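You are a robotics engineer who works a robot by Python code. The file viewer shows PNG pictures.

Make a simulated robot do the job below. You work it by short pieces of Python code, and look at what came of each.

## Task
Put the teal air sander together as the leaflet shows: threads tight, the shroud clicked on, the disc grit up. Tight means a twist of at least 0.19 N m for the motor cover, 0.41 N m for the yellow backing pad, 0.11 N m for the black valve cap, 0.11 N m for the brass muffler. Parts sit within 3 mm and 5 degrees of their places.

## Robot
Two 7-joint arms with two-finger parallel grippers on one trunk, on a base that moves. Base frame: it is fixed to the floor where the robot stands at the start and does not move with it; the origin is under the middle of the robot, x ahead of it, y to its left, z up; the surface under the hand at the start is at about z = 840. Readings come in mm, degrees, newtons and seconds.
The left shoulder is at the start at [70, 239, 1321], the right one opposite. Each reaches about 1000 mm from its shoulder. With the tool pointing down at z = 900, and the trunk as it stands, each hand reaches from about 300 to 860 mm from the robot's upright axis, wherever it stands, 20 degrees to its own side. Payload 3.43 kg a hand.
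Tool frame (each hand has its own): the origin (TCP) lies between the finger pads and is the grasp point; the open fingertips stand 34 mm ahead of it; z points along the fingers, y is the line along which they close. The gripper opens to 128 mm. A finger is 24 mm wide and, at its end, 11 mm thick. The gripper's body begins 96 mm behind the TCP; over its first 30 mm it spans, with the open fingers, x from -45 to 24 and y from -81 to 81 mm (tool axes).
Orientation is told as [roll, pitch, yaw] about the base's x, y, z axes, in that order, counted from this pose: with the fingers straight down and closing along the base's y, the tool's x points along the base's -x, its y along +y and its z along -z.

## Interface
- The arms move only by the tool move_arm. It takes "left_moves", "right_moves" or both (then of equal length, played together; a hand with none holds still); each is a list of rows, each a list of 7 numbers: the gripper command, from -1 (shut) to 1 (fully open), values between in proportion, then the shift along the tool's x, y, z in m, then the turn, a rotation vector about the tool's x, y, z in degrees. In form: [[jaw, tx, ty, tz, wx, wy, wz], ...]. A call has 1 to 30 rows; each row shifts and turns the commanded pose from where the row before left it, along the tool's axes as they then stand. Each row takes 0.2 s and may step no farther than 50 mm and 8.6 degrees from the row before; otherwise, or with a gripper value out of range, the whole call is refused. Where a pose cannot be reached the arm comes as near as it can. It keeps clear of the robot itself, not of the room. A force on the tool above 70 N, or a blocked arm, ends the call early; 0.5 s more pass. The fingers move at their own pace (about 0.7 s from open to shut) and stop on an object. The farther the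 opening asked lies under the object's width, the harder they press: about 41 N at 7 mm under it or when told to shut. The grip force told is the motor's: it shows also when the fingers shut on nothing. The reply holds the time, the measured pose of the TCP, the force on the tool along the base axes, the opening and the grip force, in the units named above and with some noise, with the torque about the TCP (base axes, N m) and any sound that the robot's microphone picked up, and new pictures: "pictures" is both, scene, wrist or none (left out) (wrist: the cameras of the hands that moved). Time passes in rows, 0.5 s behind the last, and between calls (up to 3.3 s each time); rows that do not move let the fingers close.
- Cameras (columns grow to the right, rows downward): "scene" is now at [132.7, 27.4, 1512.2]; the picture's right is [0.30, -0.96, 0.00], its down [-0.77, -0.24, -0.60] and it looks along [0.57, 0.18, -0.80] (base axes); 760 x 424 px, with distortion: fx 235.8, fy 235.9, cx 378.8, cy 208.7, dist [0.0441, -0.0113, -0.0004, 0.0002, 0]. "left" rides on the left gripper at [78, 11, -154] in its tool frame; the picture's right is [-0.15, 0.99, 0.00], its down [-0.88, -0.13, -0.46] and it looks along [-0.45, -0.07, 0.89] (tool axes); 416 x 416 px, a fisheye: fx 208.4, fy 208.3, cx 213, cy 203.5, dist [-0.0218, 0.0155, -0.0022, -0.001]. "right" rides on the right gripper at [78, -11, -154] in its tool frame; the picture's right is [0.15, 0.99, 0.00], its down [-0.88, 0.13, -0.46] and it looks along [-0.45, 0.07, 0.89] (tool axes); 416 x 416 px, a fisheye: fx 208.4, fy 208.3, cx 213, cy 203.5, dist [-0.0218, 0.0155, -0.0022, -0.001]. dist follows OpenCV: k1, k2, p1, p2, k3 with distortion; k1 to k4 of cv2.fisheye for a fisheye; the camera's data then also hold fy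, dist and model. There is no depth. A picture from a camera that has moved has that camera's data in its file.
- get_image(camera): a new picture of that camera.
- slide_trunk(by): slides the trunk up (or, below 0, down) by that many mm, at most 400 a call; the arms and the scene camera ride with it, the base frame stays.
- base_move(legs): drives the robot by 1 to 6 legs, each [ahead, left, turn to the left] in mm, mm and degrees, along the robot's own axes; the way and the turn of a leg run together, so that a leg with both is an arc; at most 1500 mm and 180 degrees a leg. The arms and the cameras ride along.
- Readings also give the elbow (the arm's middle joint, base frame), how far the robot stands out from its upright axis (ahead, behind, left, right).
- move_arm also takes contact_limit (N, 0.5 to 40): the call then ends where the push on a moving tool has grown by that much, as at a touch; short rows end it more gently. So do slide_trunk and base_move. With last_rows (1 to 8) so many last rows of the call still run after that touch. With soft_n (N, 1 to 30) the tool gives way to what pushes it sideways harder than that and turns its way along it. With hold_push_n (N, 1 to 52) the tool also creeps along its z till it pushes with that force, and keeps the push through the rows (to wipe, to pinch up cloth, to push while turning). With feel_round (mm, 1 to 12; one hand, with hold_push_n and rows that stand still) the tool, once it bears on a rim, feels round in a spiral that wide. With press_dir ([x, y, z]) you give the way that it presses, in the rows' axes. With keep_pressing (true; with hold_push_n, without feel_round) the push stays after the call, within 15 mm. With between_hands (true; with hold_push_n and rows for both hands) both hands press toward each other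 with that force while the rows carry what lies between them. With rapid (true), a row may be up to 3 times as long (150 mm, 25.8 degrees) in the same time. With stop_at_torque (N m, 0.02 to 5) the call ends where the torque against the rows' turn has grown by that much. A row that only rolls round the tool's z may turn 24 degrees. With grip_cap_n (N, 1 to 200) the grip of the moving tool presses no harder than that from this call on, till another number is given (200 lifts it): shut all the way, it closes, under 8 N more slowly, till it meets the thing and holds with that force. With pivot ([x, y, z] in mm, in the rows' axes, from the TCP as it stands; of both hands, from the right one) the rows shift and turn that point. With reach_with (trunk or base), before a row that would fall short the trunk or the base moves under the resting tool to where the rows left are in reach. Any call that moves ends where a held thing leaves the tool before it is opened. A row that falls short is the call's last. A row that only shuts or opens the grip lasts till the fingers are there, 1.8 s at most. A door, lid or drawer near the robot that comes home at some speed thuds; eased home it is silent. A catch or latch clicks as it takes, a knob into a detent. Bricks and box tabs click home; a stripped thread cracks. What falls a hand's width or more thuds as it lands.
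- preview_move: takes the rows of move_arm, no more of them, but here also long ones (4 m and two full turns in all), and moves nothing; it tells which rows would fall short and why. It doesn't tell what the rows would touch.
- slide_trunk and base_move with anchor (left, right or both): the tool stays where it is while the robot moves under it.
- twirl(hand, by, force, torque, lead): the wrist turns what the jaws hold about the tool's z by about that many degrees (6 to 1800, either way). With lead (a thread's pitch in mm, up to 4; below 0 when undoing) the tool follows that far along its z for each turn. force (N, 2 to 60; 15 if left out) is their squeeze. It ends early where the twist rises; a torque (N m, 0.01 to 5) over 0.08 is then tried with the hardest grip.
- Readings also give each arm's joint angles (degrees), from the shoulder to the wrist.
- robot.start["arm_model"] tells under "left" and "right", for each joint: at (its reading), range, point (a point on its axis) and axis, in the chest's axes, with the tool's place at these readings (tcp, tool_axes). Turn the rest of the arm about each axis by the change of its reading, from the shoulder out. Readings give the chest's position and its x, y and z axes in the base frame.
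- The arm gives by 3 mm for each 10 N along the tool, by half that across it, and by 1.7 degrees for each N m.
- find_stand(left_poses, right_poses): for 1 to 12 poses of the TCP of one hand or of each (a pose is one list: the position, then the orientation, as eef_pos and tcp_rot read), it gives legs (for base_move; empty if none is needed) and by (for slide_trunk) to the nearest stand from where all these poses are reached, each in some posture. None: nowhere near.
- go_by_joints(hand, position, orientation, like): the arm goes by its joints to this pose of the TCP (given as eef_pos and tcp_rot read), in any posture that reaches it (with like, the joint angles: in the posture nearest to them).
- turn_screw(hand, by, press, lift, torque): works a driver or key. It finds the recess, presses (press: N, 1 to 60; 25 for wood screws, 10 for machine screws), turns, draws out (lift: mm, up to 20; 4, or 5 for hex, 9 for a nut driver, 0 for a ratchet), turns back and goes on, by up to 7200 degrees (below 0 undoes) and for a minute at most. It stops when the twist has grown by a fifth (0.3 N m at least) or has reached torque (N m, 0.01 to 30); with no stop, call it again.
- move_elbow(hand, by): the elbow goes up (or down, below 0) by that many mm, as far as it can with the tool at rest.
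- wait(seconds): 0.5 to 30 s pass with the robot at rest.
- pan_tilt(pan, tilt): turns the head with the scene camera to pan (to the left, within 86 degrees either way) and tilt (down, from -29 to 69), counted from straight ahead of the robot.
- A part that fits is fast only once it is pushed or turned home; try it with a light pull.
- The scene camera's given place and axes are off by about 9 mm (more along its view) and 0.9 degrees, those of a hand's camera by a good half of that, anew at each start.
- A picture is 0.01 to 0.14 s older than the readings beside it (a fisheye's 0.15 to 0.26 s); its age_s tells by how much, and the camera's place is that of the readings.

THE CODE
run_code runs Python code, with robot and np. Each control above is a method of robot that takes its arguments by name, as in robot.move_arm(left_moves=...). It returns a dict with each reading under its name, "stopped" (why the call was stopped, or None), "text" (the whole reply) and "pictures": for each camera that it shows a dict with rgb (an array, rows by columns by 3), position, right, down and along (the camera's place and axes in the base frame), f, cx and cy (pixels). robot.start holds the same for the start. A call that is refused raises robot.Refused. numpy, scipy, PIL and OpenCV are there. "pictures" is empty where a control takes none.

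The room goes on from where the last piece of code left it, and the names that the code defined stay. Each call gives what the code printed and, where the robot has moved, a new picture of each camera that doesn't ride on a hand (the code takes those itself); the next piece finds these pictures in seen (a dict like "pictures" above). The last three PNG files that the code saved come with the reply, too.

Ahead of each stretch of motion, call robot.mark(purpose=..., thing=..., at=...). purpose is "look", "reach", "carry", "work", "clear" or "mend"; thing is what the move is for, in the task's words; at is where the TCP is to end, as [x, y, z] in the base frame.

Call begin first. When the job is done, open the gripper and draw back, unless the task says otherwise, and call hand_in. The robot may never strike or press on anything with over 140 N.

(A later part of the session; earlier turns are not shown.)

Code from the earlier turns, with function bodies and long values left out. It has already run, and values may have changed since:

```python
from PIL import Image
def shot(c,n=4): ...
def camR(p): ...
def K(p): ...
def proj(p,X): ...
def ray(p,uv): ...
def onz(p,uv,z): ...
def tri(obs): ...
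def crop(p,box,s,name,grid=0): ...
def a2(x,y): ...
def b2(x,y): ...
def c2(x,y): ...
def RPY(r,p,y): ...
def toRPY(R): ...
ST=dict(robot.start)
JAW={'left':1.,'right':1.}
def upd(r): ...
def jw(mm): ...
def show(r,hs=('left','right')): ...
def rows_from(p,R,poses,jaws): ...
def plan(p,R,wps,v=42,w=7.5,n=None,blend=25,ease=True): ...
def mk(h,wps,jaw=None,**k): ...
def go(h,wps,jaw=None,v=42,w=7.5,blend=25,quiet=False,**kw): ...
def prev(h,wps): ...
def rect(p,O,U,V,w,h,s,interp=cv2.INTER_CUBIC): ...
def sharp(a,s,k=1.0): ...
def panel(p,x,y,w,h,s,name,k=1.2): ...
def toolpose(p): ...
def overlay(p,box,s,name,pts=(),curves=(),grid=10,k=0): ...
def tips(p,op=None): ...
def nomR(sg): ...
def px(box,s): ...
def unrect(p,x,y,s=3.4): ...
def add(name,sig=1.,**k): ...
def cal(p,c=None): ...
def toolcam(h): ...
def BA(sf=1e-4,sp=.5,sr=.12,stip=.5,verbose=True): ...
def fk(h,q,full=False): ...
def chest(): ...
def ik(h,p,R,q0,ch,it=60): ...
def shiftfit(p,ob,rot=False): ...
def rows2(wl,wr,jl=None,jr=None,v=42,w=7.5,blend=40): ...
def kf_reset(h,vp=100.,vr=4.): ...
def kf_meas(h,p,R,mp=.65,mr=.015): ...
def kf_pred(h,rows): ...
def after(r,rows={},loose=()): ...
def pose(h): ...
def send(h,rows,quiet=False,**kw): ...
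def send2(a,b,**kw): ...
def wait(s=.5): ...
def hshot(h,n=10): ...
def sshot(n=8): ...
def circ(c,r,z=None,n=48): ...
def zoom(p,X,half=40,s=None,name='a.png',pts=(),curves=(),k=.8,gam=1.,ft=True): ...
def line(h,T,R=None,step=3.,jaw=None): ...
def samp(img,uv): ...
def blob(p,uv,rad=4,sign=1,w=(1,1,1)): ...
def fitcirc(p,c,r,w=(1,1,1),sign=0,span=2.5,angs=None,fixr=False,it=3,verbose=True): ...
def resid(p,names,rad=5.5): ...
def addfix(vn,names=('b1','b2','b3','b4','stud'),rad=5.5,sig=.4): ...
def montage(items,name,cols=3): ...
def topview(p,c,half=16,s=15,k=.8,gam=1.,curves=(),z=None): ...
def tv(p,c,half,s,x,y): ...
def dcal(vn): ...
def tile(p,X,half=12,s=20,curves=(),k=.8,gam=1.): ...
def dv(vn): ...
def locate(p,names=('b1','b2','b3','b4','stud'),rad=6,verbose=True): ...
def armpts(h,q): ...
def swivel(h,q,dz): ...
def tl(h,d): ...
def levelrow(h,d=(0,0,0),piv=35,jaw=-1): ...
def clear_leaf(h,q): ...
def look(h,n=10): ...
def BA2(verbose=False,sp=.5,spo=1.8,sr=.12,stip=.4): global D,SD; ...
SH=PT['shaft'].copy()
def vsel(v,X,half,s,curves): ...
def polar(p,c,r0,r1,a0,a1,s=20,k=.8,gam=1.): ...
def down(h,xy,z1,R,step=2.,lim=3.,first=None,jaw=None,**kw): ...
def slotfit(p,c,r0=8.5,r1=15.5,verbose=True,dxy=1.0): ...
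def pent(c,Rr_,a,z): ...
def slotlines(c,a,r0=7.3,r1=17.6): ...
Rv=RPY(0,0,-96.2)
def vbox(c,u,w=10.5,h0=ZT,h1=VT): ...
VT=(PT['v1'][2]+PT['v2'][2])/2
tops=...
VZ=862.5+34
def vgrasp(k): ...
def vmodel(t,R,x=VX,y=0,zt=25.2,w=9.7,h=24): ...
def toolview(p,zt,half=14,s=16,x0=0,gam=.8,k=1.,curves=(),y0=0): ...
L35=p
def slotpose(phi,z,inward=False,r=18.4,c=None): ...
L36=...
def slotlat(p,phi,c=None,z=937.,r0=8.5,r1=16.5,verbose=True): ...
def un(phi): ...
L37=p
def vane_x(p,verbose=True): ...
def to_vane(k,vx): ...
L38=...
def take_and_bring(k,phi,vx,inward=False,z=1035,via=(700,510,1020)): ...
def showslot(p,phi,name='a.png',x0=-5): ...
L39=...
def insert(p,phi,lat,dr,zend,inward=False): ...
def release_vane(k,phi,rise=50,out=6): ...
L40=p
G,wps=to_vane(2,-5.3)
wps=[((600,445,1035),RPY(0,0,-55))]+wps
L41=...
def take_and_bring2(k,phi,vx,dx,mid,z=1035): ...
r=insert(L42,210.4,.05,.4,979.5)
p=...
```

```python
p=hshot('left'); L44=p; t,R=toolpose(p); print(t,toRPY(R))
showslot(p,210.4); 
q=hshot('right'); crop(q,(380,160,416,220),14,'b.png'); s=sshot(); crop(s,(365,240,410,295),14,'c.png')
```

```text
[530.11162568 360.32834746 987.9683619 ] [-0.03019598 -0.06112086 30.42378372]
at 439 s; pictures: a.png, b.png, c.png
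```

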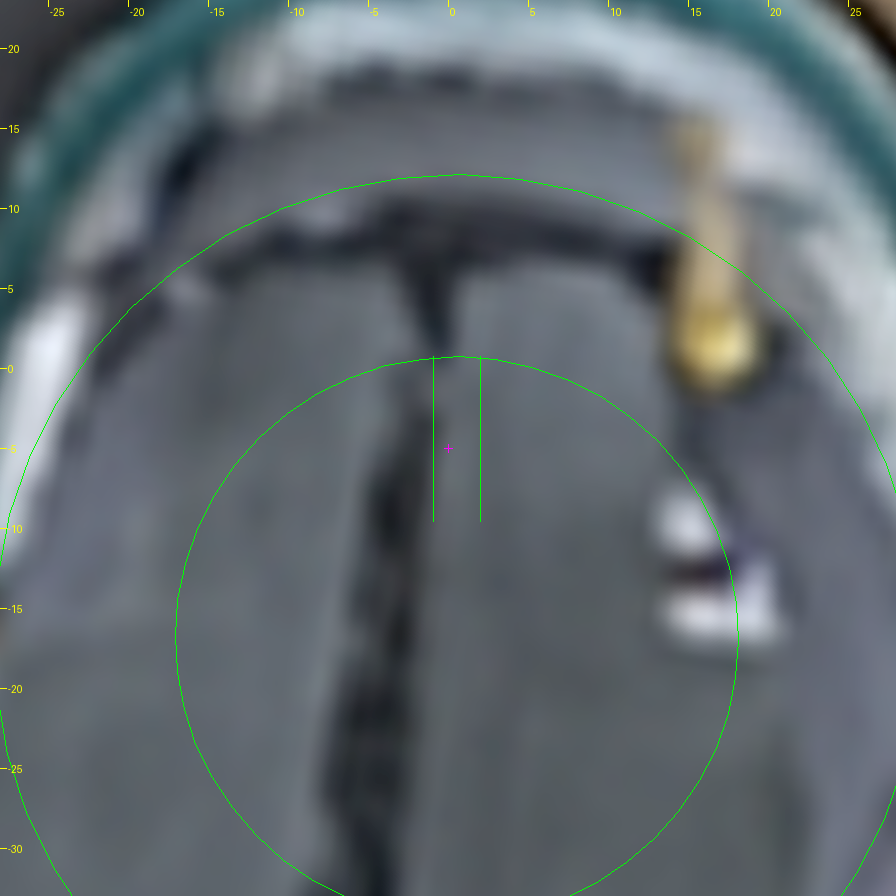

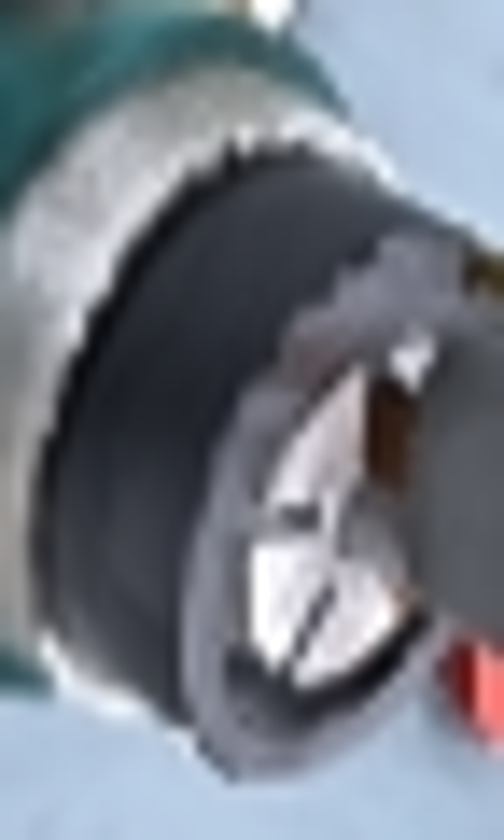

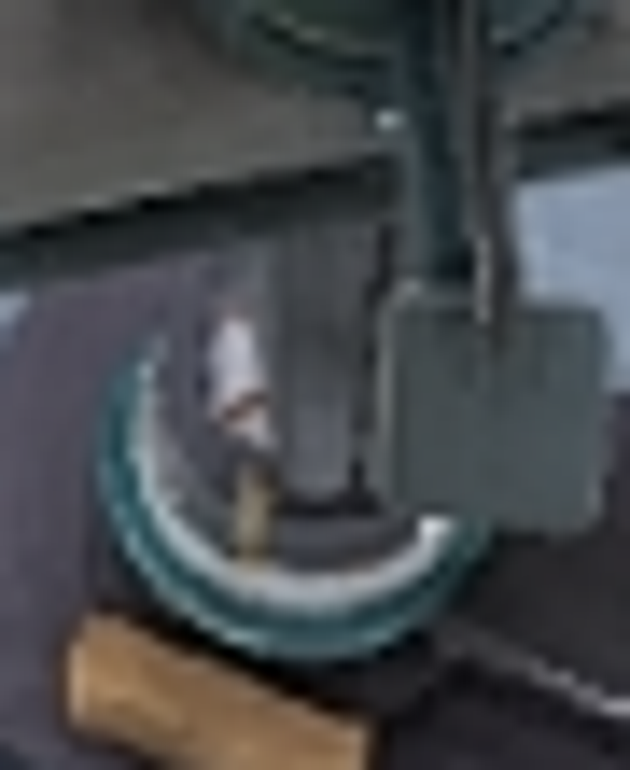

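```python
t,R=pose('left')
robot.mark(purpose='carry',thing='vane 3 into its rotor slot',at=[528.6,360,979.5])
rows=[[-1,.0015,.0005,0,0,0,0],[-1,0,0,0,0,0,0]]+[[-1,0,0,.0017,0,0,0]]*5
r=send('left',rows,contact_limit=2.5); wait(); print(ST['left_mean force'],pose('left')[0])
```

```text
t 441.1 stopped None
  left [527.7, 359.2, 980.4] [-0.1, -0.1, 30.3] F [-1.2, 0.9, -0.2] T [0.01, 0.02, -0.01] open 2.1 grip 20.5 J [72.6, 24.5, -93.3, 136.5, 71.2, -94.3, 142.1]
  > left joints allow a turn about the tool's z of: [340.0, -40.0]
  est [528.3 359.8 979.7] [-0.  -0.1 30.4]
[-0.1, 0.46, 0.16] [528.18052178 359.63965461 979.84112137]
at 442 s; pictures: scene
```

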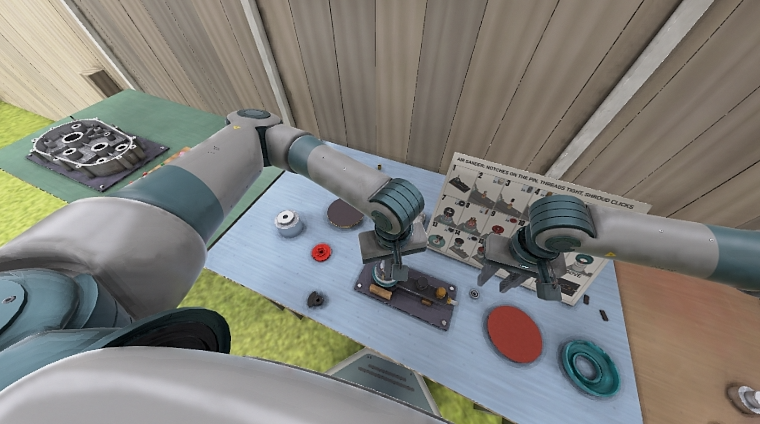

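```python
p=release_vane(2,210.4,rise=60,out=3); L43=p; t,R=toolpose(p)
toolview(p,t[2]-937,half=28,s=16,x0=-10).save('a.png')
q=hshot('right'); crop(q,(375,160,416,230),12,'b.png'); slotfit(q,[SH[0],SH[1],937])
```

```text
t 443.6 stopped None
  left [525.3, 358.1, 1038.4] [0.1, -0.2, 30.3] F [-0.4, 0.8, 0.5] T [0.01, 0.0, -0.02] open 8.0 grip 0.1 J [78.1, 23.5, -87.6, 139.2, 80.7, -96.8, 145.3]
  > left joints allow a turn about the tool's z of: [320.0, -30.0]
  est [ 525.5  358.1 1039.4] [-0.  -0.1 30.4]
slots [545.62 371.03 937.  ] 65.6 -138.9
at 444 s; pictures: scene, a.png, b.png
```

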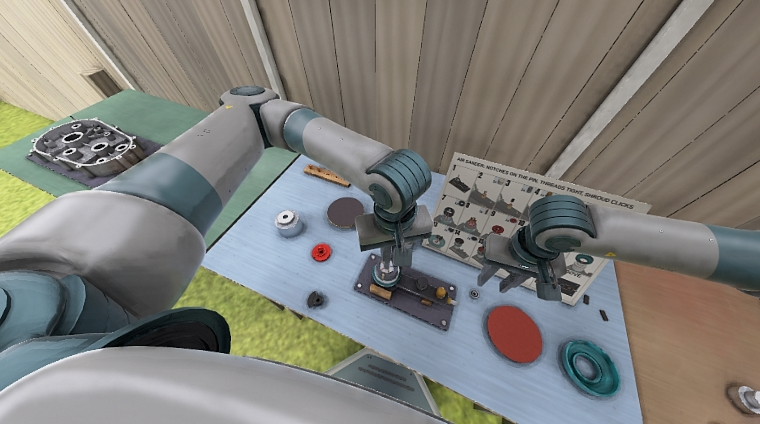

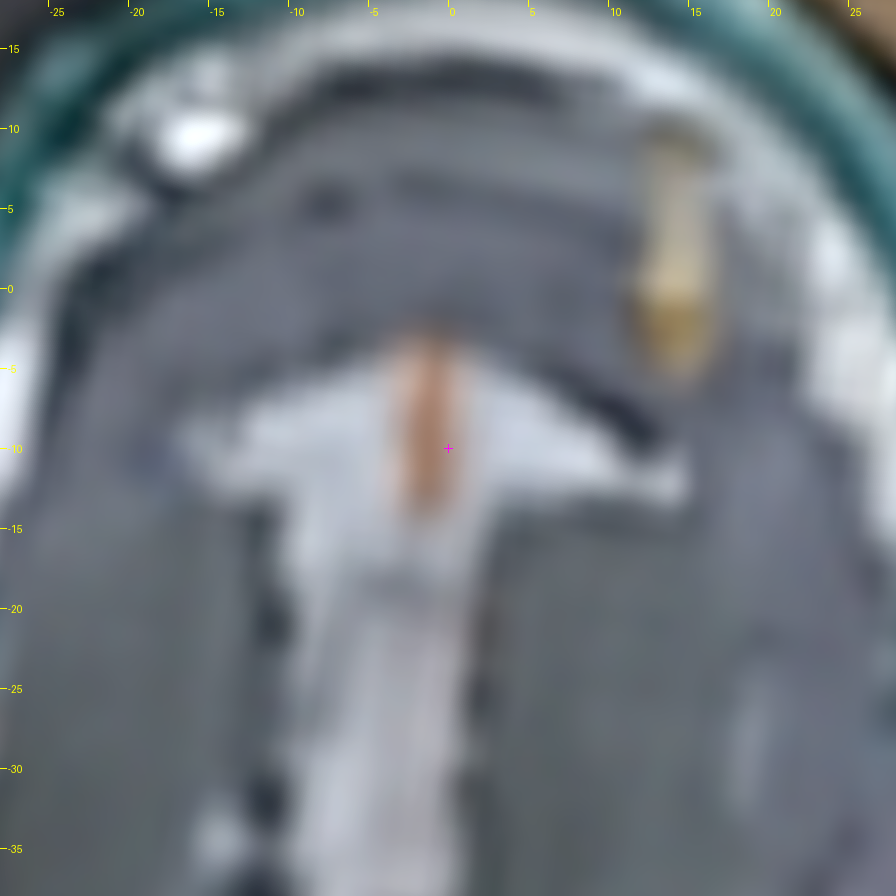

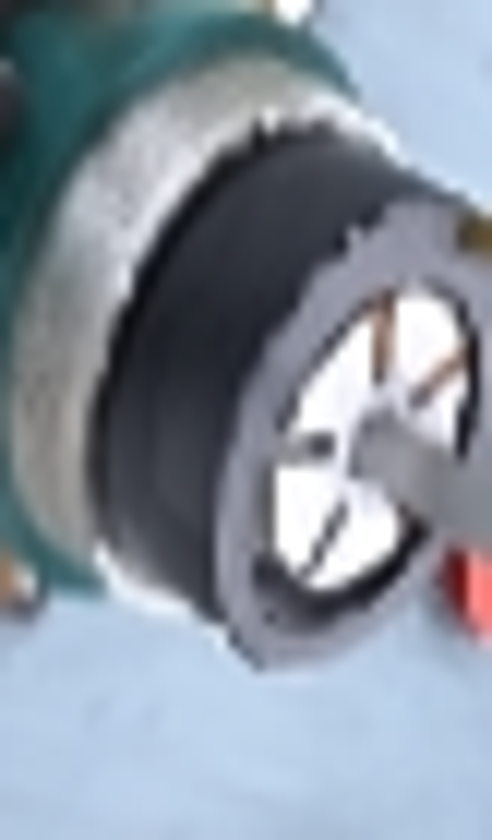

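```python
G=np.array([*(tops[3][:2]-(Rv@[-5.3,0,0])[:2]),VZ])
wps=[((580,405,1046),RPY(0,0,10)),((720,570,1020),RPY(0,0,-42)),(G+[0,0,40],Rv),(G,Rv)]
r=prev('left',wps)
if 'every row' in r['text']:
    robot.mark(purpose='reach',thing='vane 4',at=list(G))
    r=go('left',wps,jaw=jw(16),blend=18)
    p=look('left'); L45=p; t,R=toolpose(p)
    montage([toolview(L41,toolpose(L41)[0][2]-VT,half=16,s=16,x0=-3),toolview(p,t[2]-VT,half=16,s=16,x0=-3)],'a.png')
```

```text
every row is in reach
t 449.5 stopped None
  left [880.5, 748.8, 894.6] [-0.2, -0.2, -96.3] F [-0.3, 0.0, -0.2] T [0.02, -0.01, 0.0] open 16.1 grip 0.0 J [74.1, 43.0, -91.2, 58.1, 86.5, -73.5, -80.6]
  > left joints allow a turn about the tool's z of: [90.0, -250.0]
  est [880.3 748.8 894.9] [ -0.2  -0.2 -96.3]
at 450 s; pictures: scene, a.png
```

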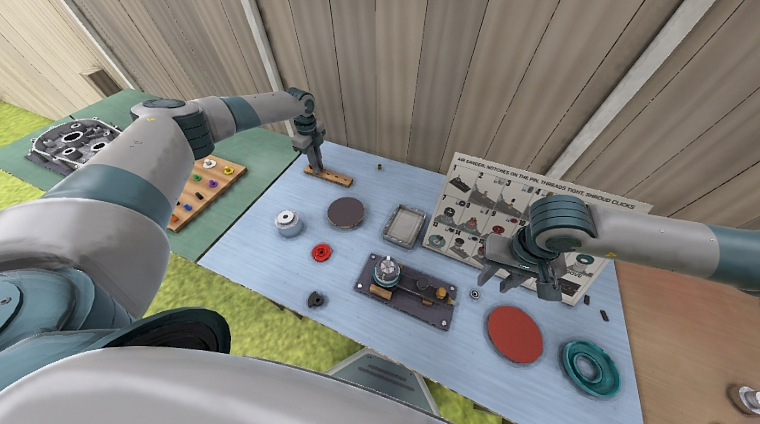

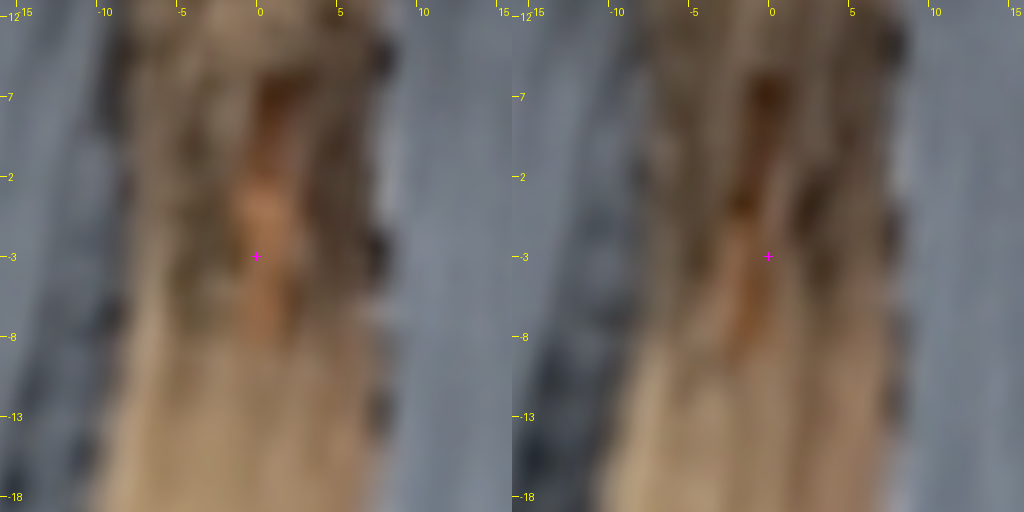

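```python
p=take_and_bring2(3,282.4,-5.2,0,lambda T1,R1:[((700,545,1040),RPY(0,0,-170)),((575,395,1056),RPY(0,0,-240)),(T1*[1,1,0]+[0,0,1054],R1)])
if p is not None:
    L46=p; showslot(p,282.4); slotlat(p,282.4); print(pose('left')[0])
```

```text
rows 24 clear 4.3
every row is in reach
t 451.4 stopped None
  left [879.7, 748.0, 894.4] [0.2, -0.2, -96.3] F [0.7, -0.2, 0.8] T [-0.05, -0.01, -0.01] open 2.2 grip 21.9 J [74.0, 43.2, -91.1, 58.6, 86.3, -73.3, -80.4]
  > left joints allow a turn about the tool's z of: [90.0, -250.0]
  est [880.3 748.6 894.3] [ -0.1  -0.2 -96.3]
t 457.9 stopped None
  left [548.4, 349.6, 1034.5] [0.1, 0.0, 102.5] F [0.3, -0.2, -0.5] T [0.01, 0.0, -0.02] open 2.2 grip 22.0 J [86.7, 23.1, -95.4, 135.0, 83.0, -87.4, -145.4]
  > left joints allow a turn about the tool's z of: [20.0, -320.0]
  est [ 548.4  349.8 1034.6] [  0.1   0.  102.5]
slot 282.4 [[-0.1, -0.1, 3.0], [0.0, -0.05, 2.3], [-0.1, -0.05, 2.5]]
[ 548.13531378  349.95925359 1034.27929332]
at 458 s; pictures: scene, a.png
```

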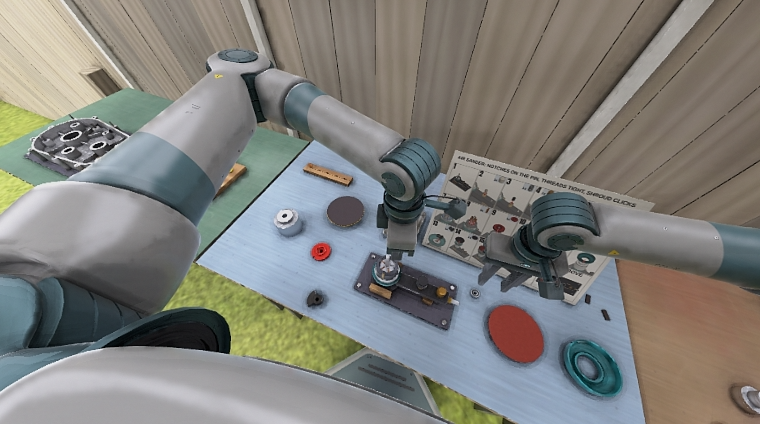

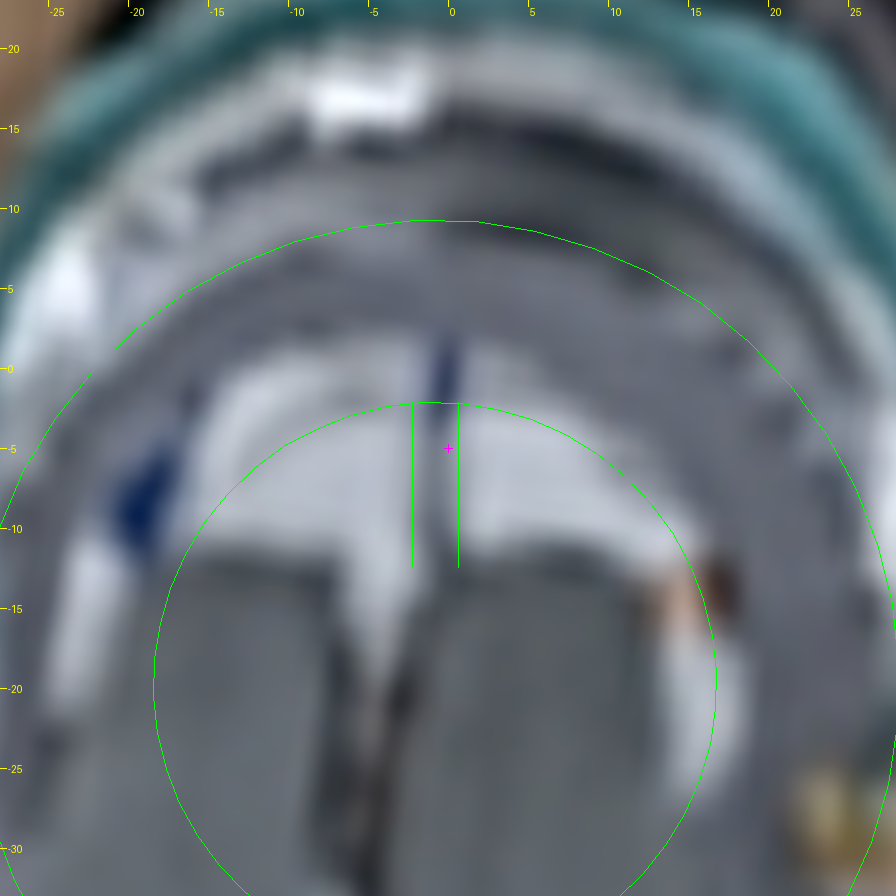

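```python
def insert2(p,phi,lat,rr,zend,z0=991):
    u,n=un(phi); S=np.array([SH[0],SH[1],937.]); T=S+u*rr+n*lat; T[2]=z0; R=RPY(0,0,phi-180)
    go('left',[(T+[0,0,20],R),(T,R)],v=16,blend=5,quiet=True); kf_reset('left'); q=look('left',2); t,Q=pose('left')
    e=t+Q[:,2]*48-T; print('settled err radial,lat',(e@u).round(2),(e@n).round(2))
    t2=T.copy(); t2[2]=t[2]-1
    ps=[t2]+[np.array([T[0],T[1],z]) for z in np.linspace(t2[2],zend,int(np.ceil((t2[2]-zend)/2))+1)[1:]]
    r=send('left',rows_from(t,Q,[(a,R) for a in ps],[-1]*len(ps)),contact_limit=2.5); wait(); print('force',ST['left_mean force'],pose('left')[0].round(2))
    return r
r=insert2(L46,282.4,-.1,18.7,973,z0=990)
if not r['stopped']:
    p=release_vane(3,282.4,rise=66,out=3); L47=p; t,R=toolpose(p)
    toolview(p,t[2]-937,half=28,s=16,x0=-10).save('a.png')
    q=hshot('right'); crop(q,(375,160,416,230),12,'b.png')
```

```text
settled err radial,lat -1.06 0.18
t 462.7 stopped None
  left [548.8, 350.5, 973.8] [-0.2, -0.2, 102.2] F [0.4, -0.2, 0.5] T [0.02, -0.03, 0.0] open 2.2 grip 21.9 J [80.8, 23.1, -100.8, 133.1, 73.7, -85.7, -146.5]
  > left joints allow a turn about the tool's z of: [30.0, -330.0]
  est [548.5 350.9 973.3] [ -0.1  -0.1 102.3]
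force [0.46, 0.23, -0.12] [548.61 350.77 973.38]
t 465.0 stopped None
  left [548.7, 348.6, 1038.9] [-0.2, -0.2, 102.2] F [0.4, -0.3, -0.2] T [-0.02, 0.03, 0.01] open 7.9 grip 0.1 J [87.2, 22.8, -95.2, 135.2, 83.4, -87.7, -145.3]
  > left joints allow a turn about the tool's z of: [20.0, -320.0]
  est [ 549.1  348.1 1039.2] [ -0.1  -0.1 102.3]
at 466 s; pictures: scene, a.png, b.png
```

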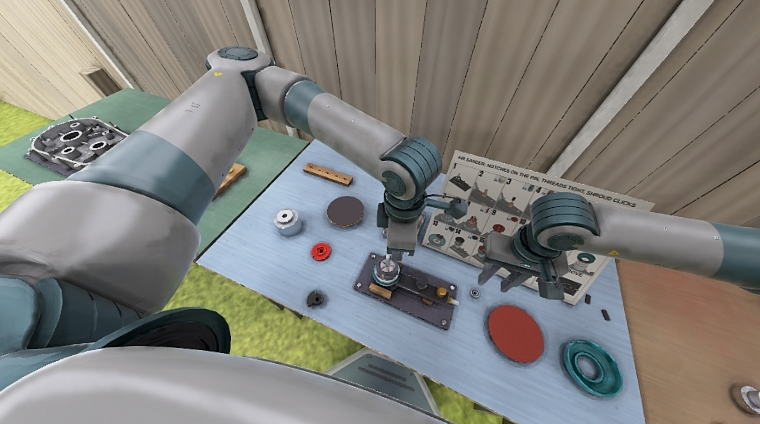

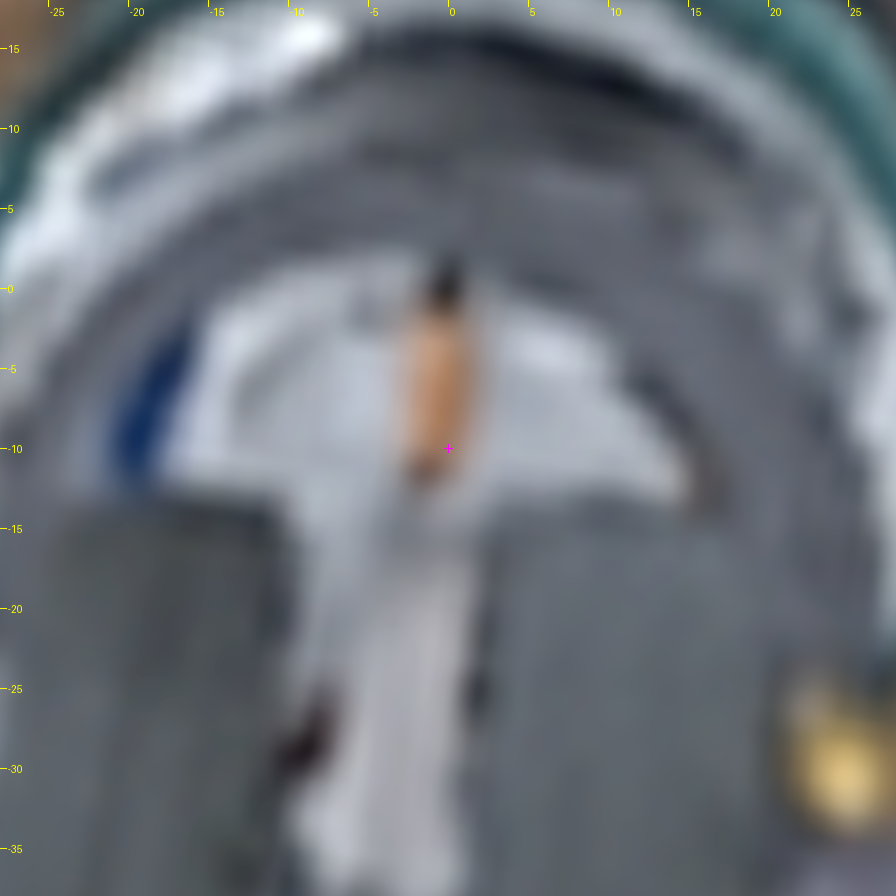

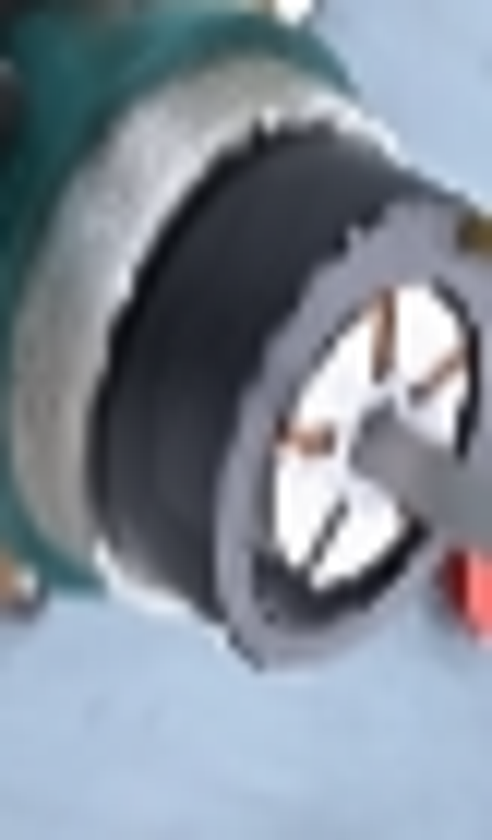

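```python
G=np.array([*(tops[4][:2]-(Rv@[-5.3,0,0])[:2]),VZ])
wps=[((590,405,1046),RPY(0,0,-232)),((730,590,1020),RPY(0,0,-165)),(G+[0,0,40],Rv),(G,Rv)]
r=prev('left',wps)
if 'every row' in r['text']:
    robot.mark(purpose='reach',thing='vane 5',at=list(G))
    r=go('left',wps,jaw=jw(16),blend=18)
    p=look('left'); L48=p; t,R=toolpose(p)
    montage([toolview(L45,toolpose(L45)[0][2]-VT,half=16,s=16,x0=-3),toolview(p,t[2]-VT,half=16,s=16,x0=-3)],'a.png')
```

```text
every row is in reach
t 471.1 stopped None
  left [883.0, 787.7, 895.8] [0.0, -0.1, -96.2] F [0.0, -0.1, -0.2] T [-0.02, 0.04, -0.02] open 15.9 grip 0.0 J [73.9, 43.6, -89.9, 52.7, 87.3, -74.0, -86.7]
  > left joints allow a turn about the tool's z of: [80.0, -260.0]
  est [883.  787.6 895.9] [  0.   -0.1 -96.2]
at 472 s; pictures: scene, a.png
```

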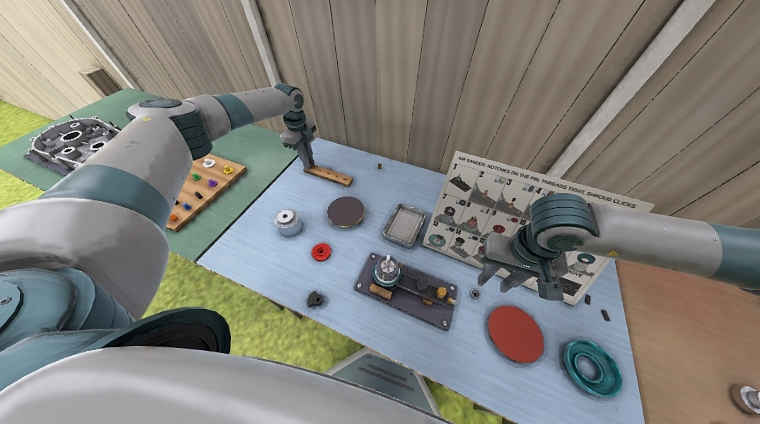

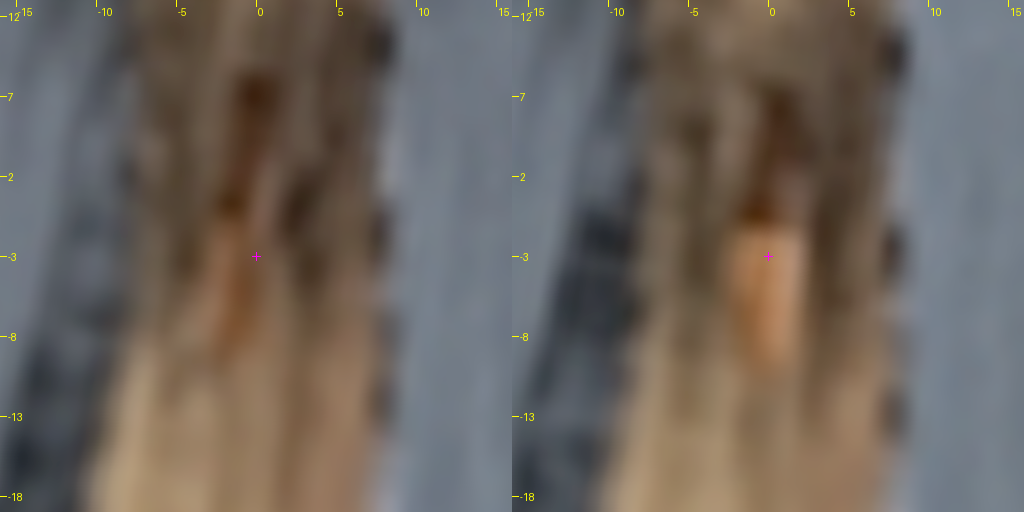

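```python
p=take_and_bring2(4,-5.6,-5.8,0,lambda T1,R1:[((700,550,1020),RPY(0,0,-150)),((585,385,1040),RPY(0,0,-183))])
if p is not None:
    L49=p; showslot(p,-5.6); lat=slotlat(p,-5.6); print(pose('left')[0])
```

```text
rows 15 clear 4.3
every row is in reach
t 473.2 stopped None
  left [883.1, 784.9, 896.5] [0.3, 0.1, -96.3] F [0.1, 1.1, 1.4] T [0.03, 0.02, -0.01] open 2.2 grip 20.8 J [73.9, 43.8, -89.9, 53.5, 87.0, -73.8, -86.1]
  > left joints allow a turn about the tool's z of: [80.0, -260.0]
  est [883.3 786.9 896. ] [  0.1  -0.  -96.2]
t 478.3 stopped None
  left [562.7, 364.1, 1034.5] [0.1, -0.4, 174.3] F [0.6, 0.0, -0.2] T [-0.02, 0.0, -0.01] open 2.2 grip 21.2 J [84.3, 26.2, -93.1, 133.7, 82.4, -89.4, -78.2]
  > left joints allow a turn about the tool's z of: [90.0, -250.0]
  est [ 562.8  364.6 1034.6] [  0.1  -0.3 174.3]
slot -5.6 [[-0.8, -0.85, 2.9], [-1.1, -1.05, 2.3], [-1.0, -0.9, 2.6]]
[ 562.45751498  364.7937081  1034.288344  ]
at 479 s; pictures: scene, a.png
```

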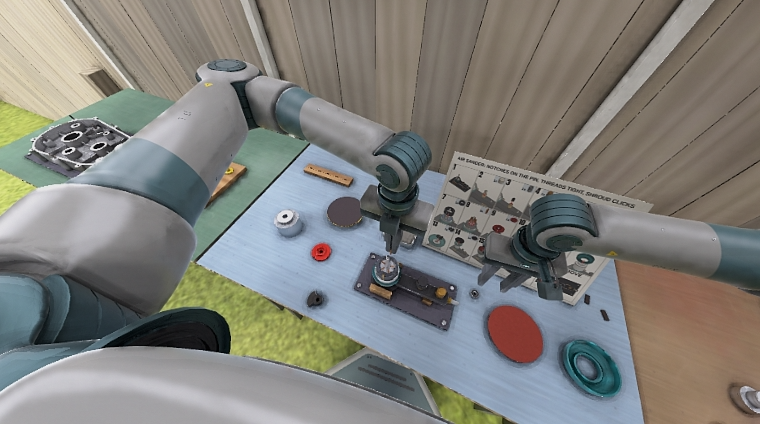

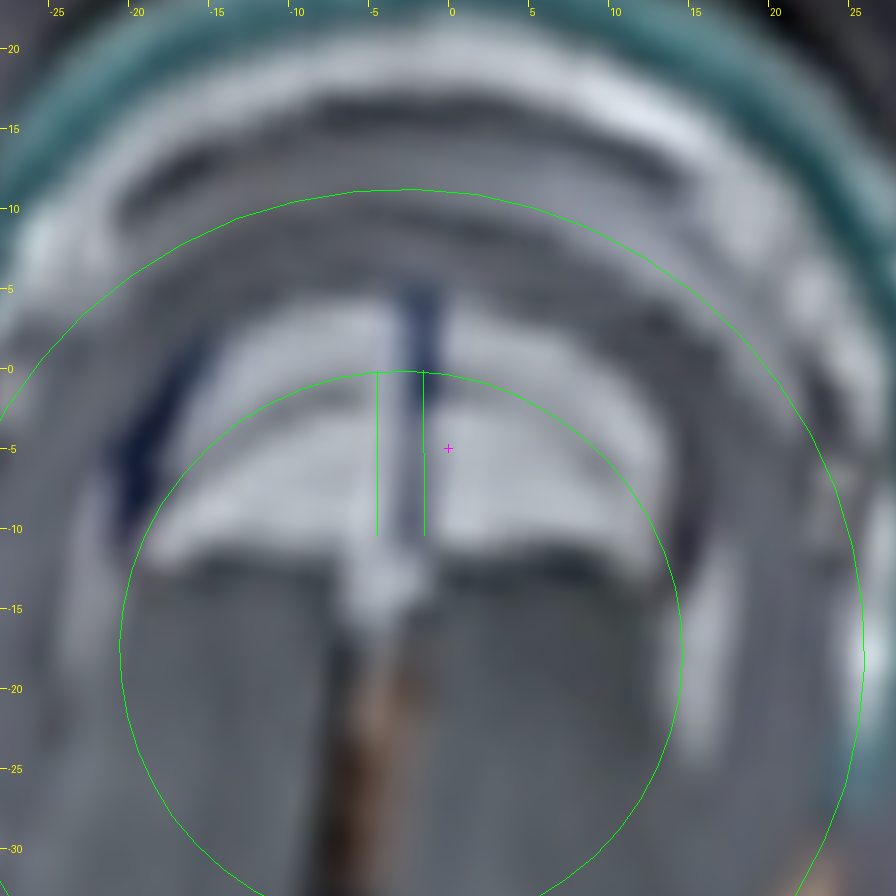

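```python
kf_reset('left'); p=look('left'); print(pose('left')[0],toRPY(pose('left')[1])); slotlat(p,-5.6)
p=look('left'); print(pose('left')[0],toRPY(pose('left')[1])); lat=slotlat(p,-5.6); L49=p; showslot(p,-5.6)
```

```text
[ 562.31829866  364.93009199 1034.18046157] [  0.09742082  -0.33692369 174.28014754]
slot -5.6 [[-0.6, -0.6, 2.8], [-1.1, -1.0, 2.2], [-0.9, -0.85, 2.5]]
[ 562.31696483  364.90633459 1034.17974001] [  0.09737169  -0.33719066 174.28012919]
slot -5.6 [[-0.7, -0.7, 2.8], [-1.1, -1.0, 2.2], [-1.0, -0.85, 2.5]]
at 480 s; pictures: scene, a.png
```

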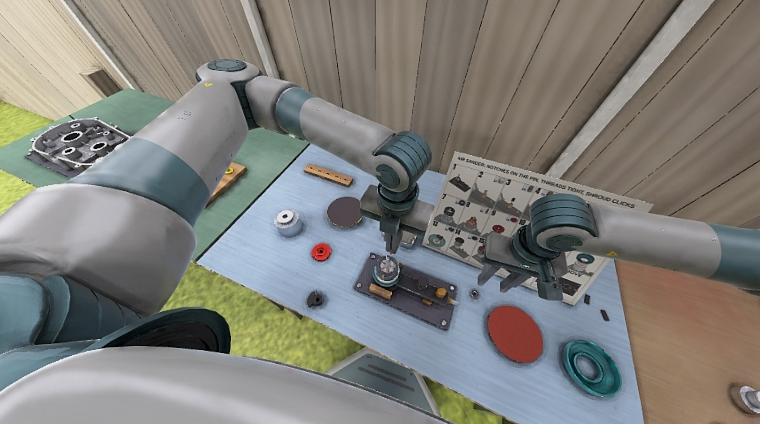

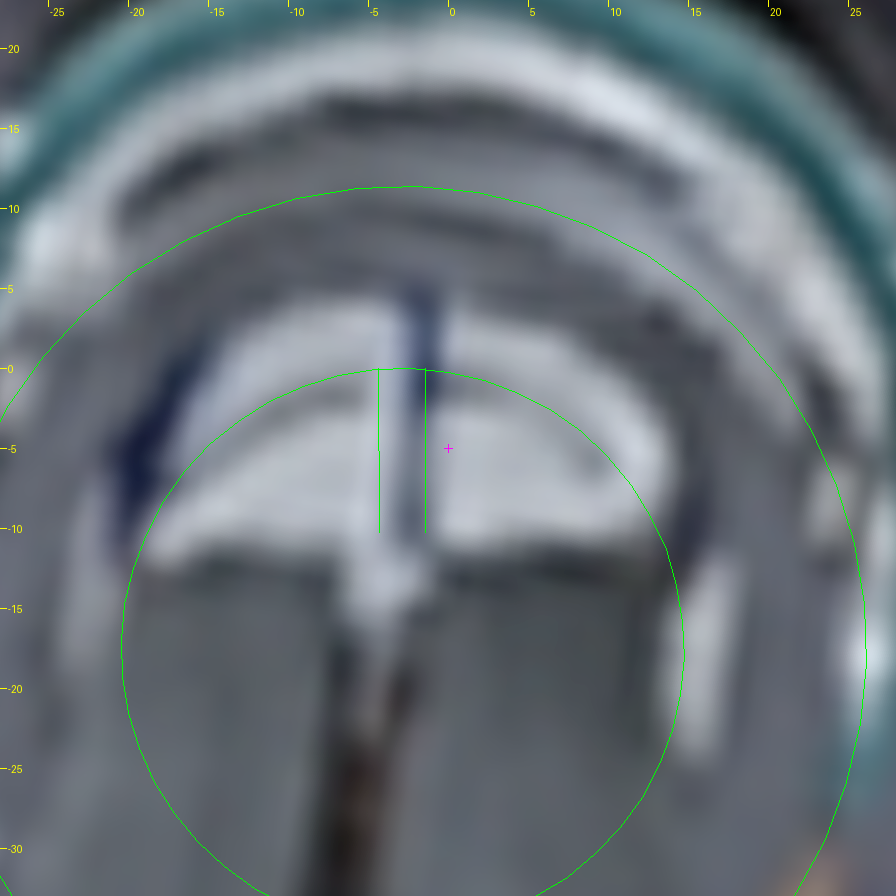

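```python
r=insert2(L49,-8,-.38,18.5,973,z0=991)
if not r['stopped']:
    p=release_vane(4,-8,rise=62,out=6); L50=p; t,R=toolpose(p)
    toolview(p,t[2]-937,half=28,s=16,x0=-10).save('a.png')
    q=hshot('right'); crop(q,(375,160,416,230),12,'b.png')
```

```text
settled err radial,lat 2.08 1.14
t 484.2 stopped None
  left [563.8, 365.6, 974.6] [0.1, -0.1, 172.1] F [-0.6, -0.1, 1.8] T [0.04, -0.03, -0.01] open 2.2 grip 21.0 J [79.7, 26.4, -98.8, 131.9, 74.0, -86.2, -81.3]
  > left joints allow a turn about the tool's z of: [90.0, -260.0]
  est [563.1 366.1 973.6] [  0.  -0. 172.]
force [0.22, -0.47, 1.87] [563.31 365.98 973.87]
t 486.9 stopped None
  left [567.7, 364.6, 1035.6] [0.0, -0.2, 172.0] F [0.1, -1.0, -0.7] T [-0.01, -0.02, -0.01] open 9.1 grip 0.0 J [85.7, 26.4, -93.7, 133.3, 83.3, -88.6, -81.0]
  > left joints allow a turn about the tool's z of: [90.0, -250.0]
  est [ 568.8  365.  1035.8] [  0.   -0.1 172. ]
at 487 s; pictures: scene, a.png, b.png
```

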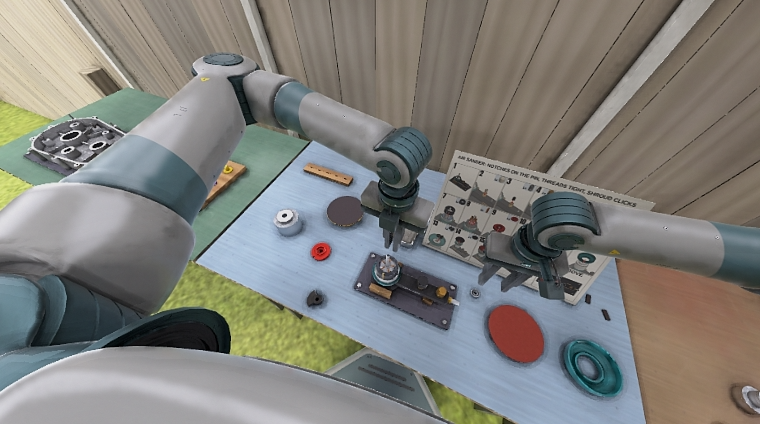

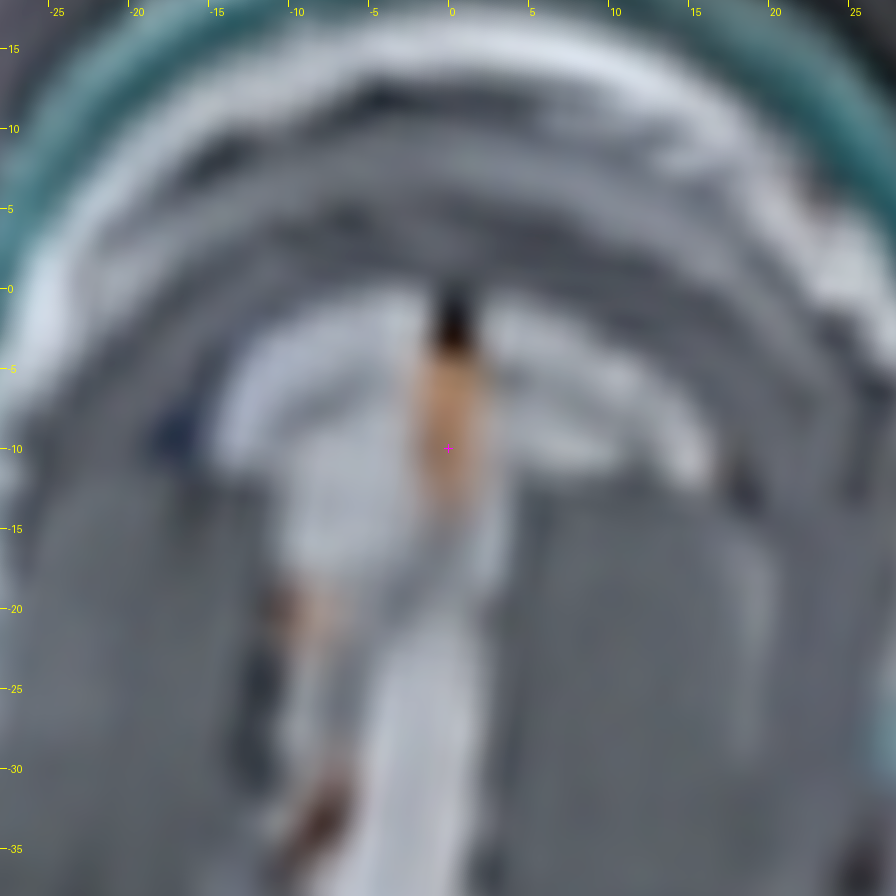

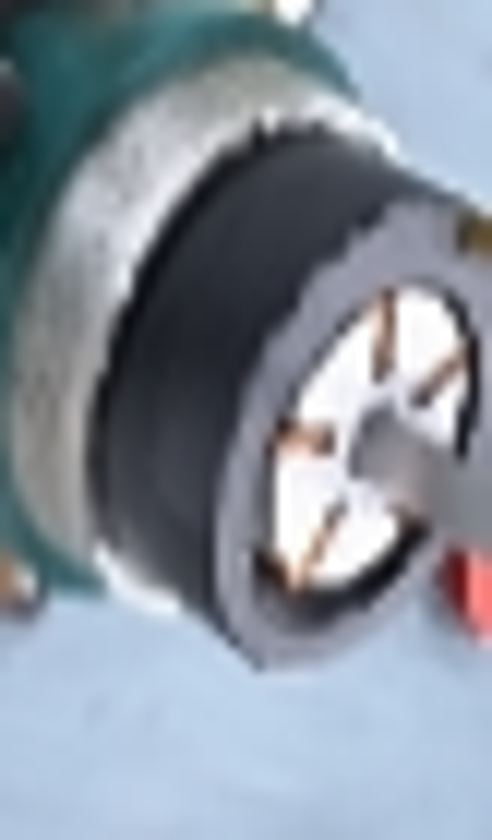

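```python
ims=[]
for nm,p in(('L36',L36),('L37',L37),('L39',L39),('L40',L40),('L50',L50),('L35',L35)):
    try:
        uv=proj(cal(p),[566,584,846])[0]; print(nm,uv.round(),toolpose(p)[0].round())
        ims.append(topview(p,np.array([566,584,846.]),40,7,gam=.8))
    except Exception as e: print(nm,e)
montage(ims,'a.png')
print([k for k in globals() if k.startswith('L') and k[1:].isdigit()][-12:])
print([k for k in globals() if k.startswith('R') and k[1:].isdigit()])
```

```text
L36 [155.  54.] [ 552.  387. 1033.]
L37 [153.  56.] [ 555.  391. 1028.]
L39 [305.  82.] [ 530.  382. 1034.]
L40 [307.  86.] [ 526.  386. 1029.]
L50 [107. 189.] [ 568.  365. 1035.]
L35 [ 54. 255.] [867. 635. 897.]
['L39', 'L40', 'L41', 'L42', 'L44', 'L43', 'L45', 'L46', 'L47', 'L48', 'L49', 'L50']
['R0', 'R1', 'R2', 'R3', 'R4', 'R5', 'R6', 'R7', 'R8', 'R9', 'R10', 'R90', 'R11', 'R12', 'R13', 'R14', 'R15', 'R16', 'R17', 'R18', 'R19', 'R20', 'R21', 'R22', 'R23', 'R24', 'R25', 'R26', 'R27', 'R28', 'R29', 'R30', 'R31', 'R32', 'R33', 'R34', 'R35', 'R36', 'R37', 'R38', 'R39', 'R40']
at 487 s; pictures: a.png
```

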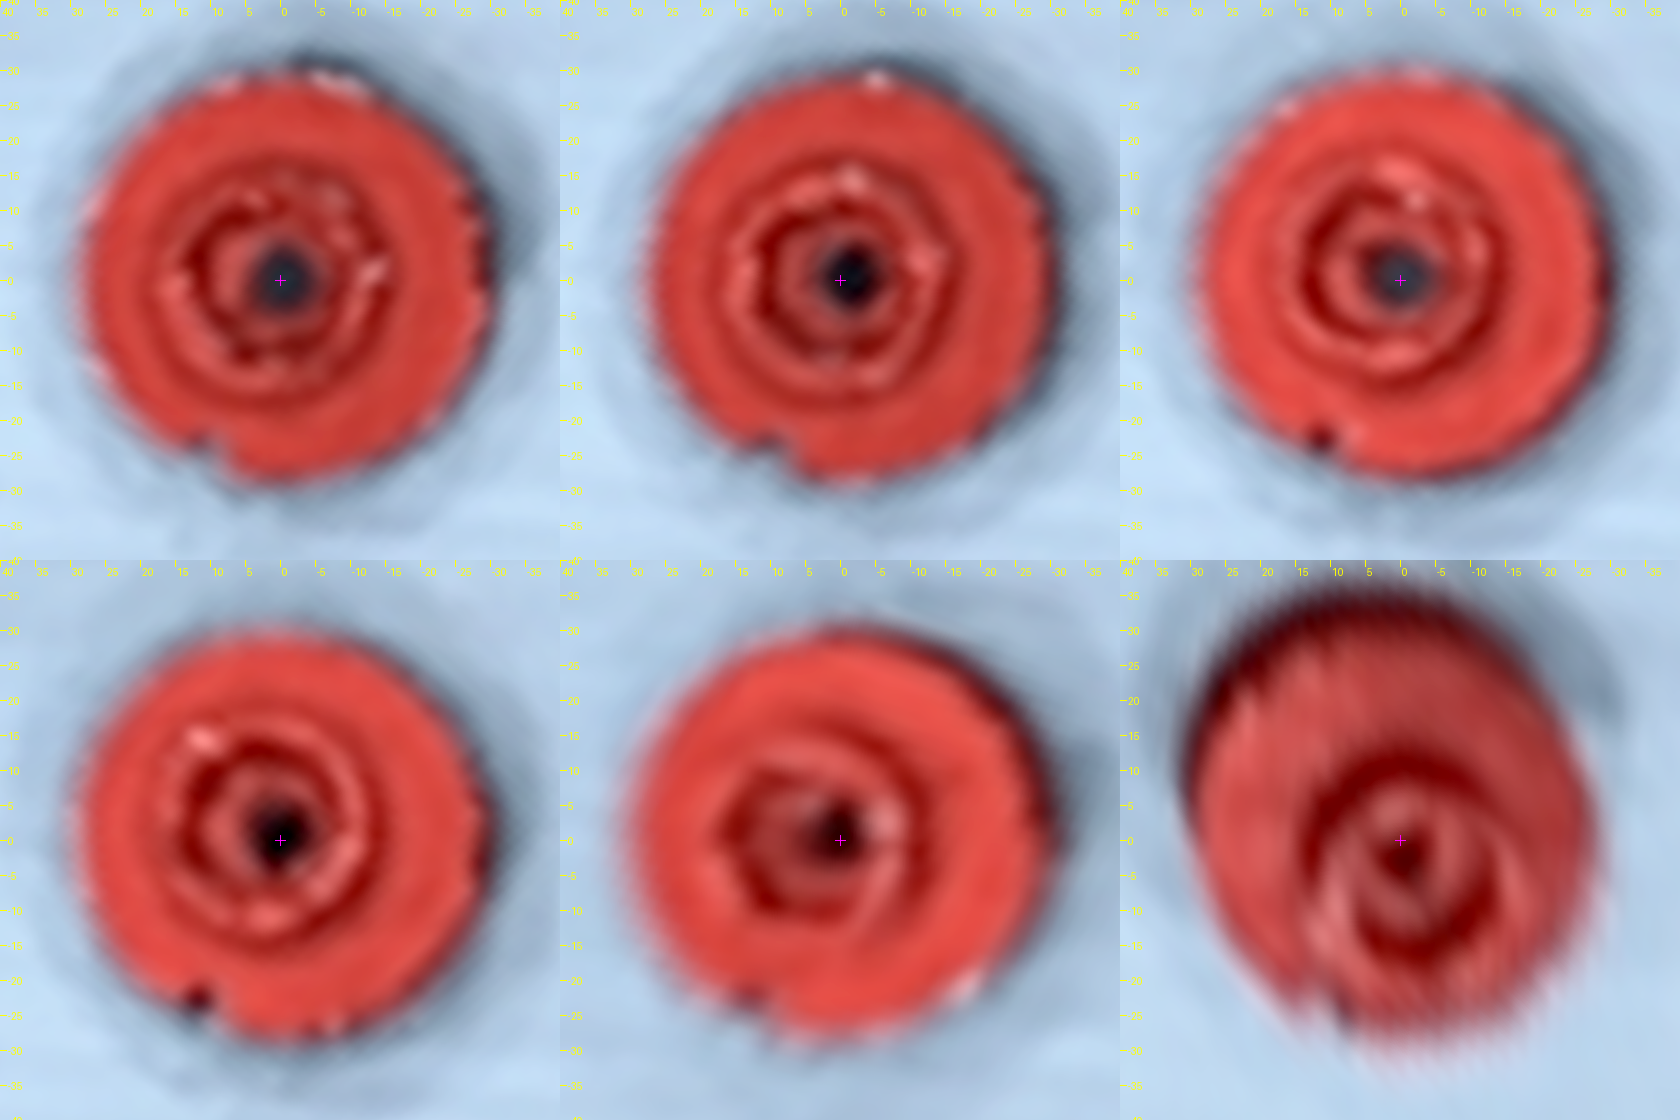

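```python
Rp=RPY(0,0,-23); t,R=pose('left')
wps=[((590,440,1040),RPY(0,0,-140)),((575,540,1000),RPY(0,0,-60)),((567,584,925),Rp)]
r=prev('left',wps)
if 'every row' in r['text']:
    robot.mark(purpose='reach',thing='red front plate',at=[567,584,875.5])
    r=go('left',wps,jaw=jw(76),blend=25)
    p=look('left'); L51=p
    Image.fromarray(p['rgb']).resize((832,832),Image.BICUBIC).save('a.png')
    c,rr=fitcirc(p,[567,584,846.3],29,w=(-1,1,1),sign=1)
    topview(p,c,40,12,gam=.8,curves=[circ(c[:2],rr,c[2])]).save('b.png')
    polar(p,c,18,34,125,190).save('c.png')
```

```text
every row is in reach
t 493.4 stopped None
  left [565.5, 585.4, 924.2] [-0.2, 0.1, -23.1] F [0.1, -0.1, -1.0] T [0.02, 0.02, 0.02] open 76.3 grip 0.2 J [65.8, 61.6, -91.5, 134.4, 65.6, -81.9, 51.5]
  > left joints allow a turn about the tool's z of: [230.0, -120.0]
  est [565.7 585.2 924.3] [ -0.2   0.1 -23.1]
circle [565.55 585.28 846.3 ] r 29.09 n 59 mad 0.27
at 494 s; pictures: scene, a.png, b.png, c.png
```

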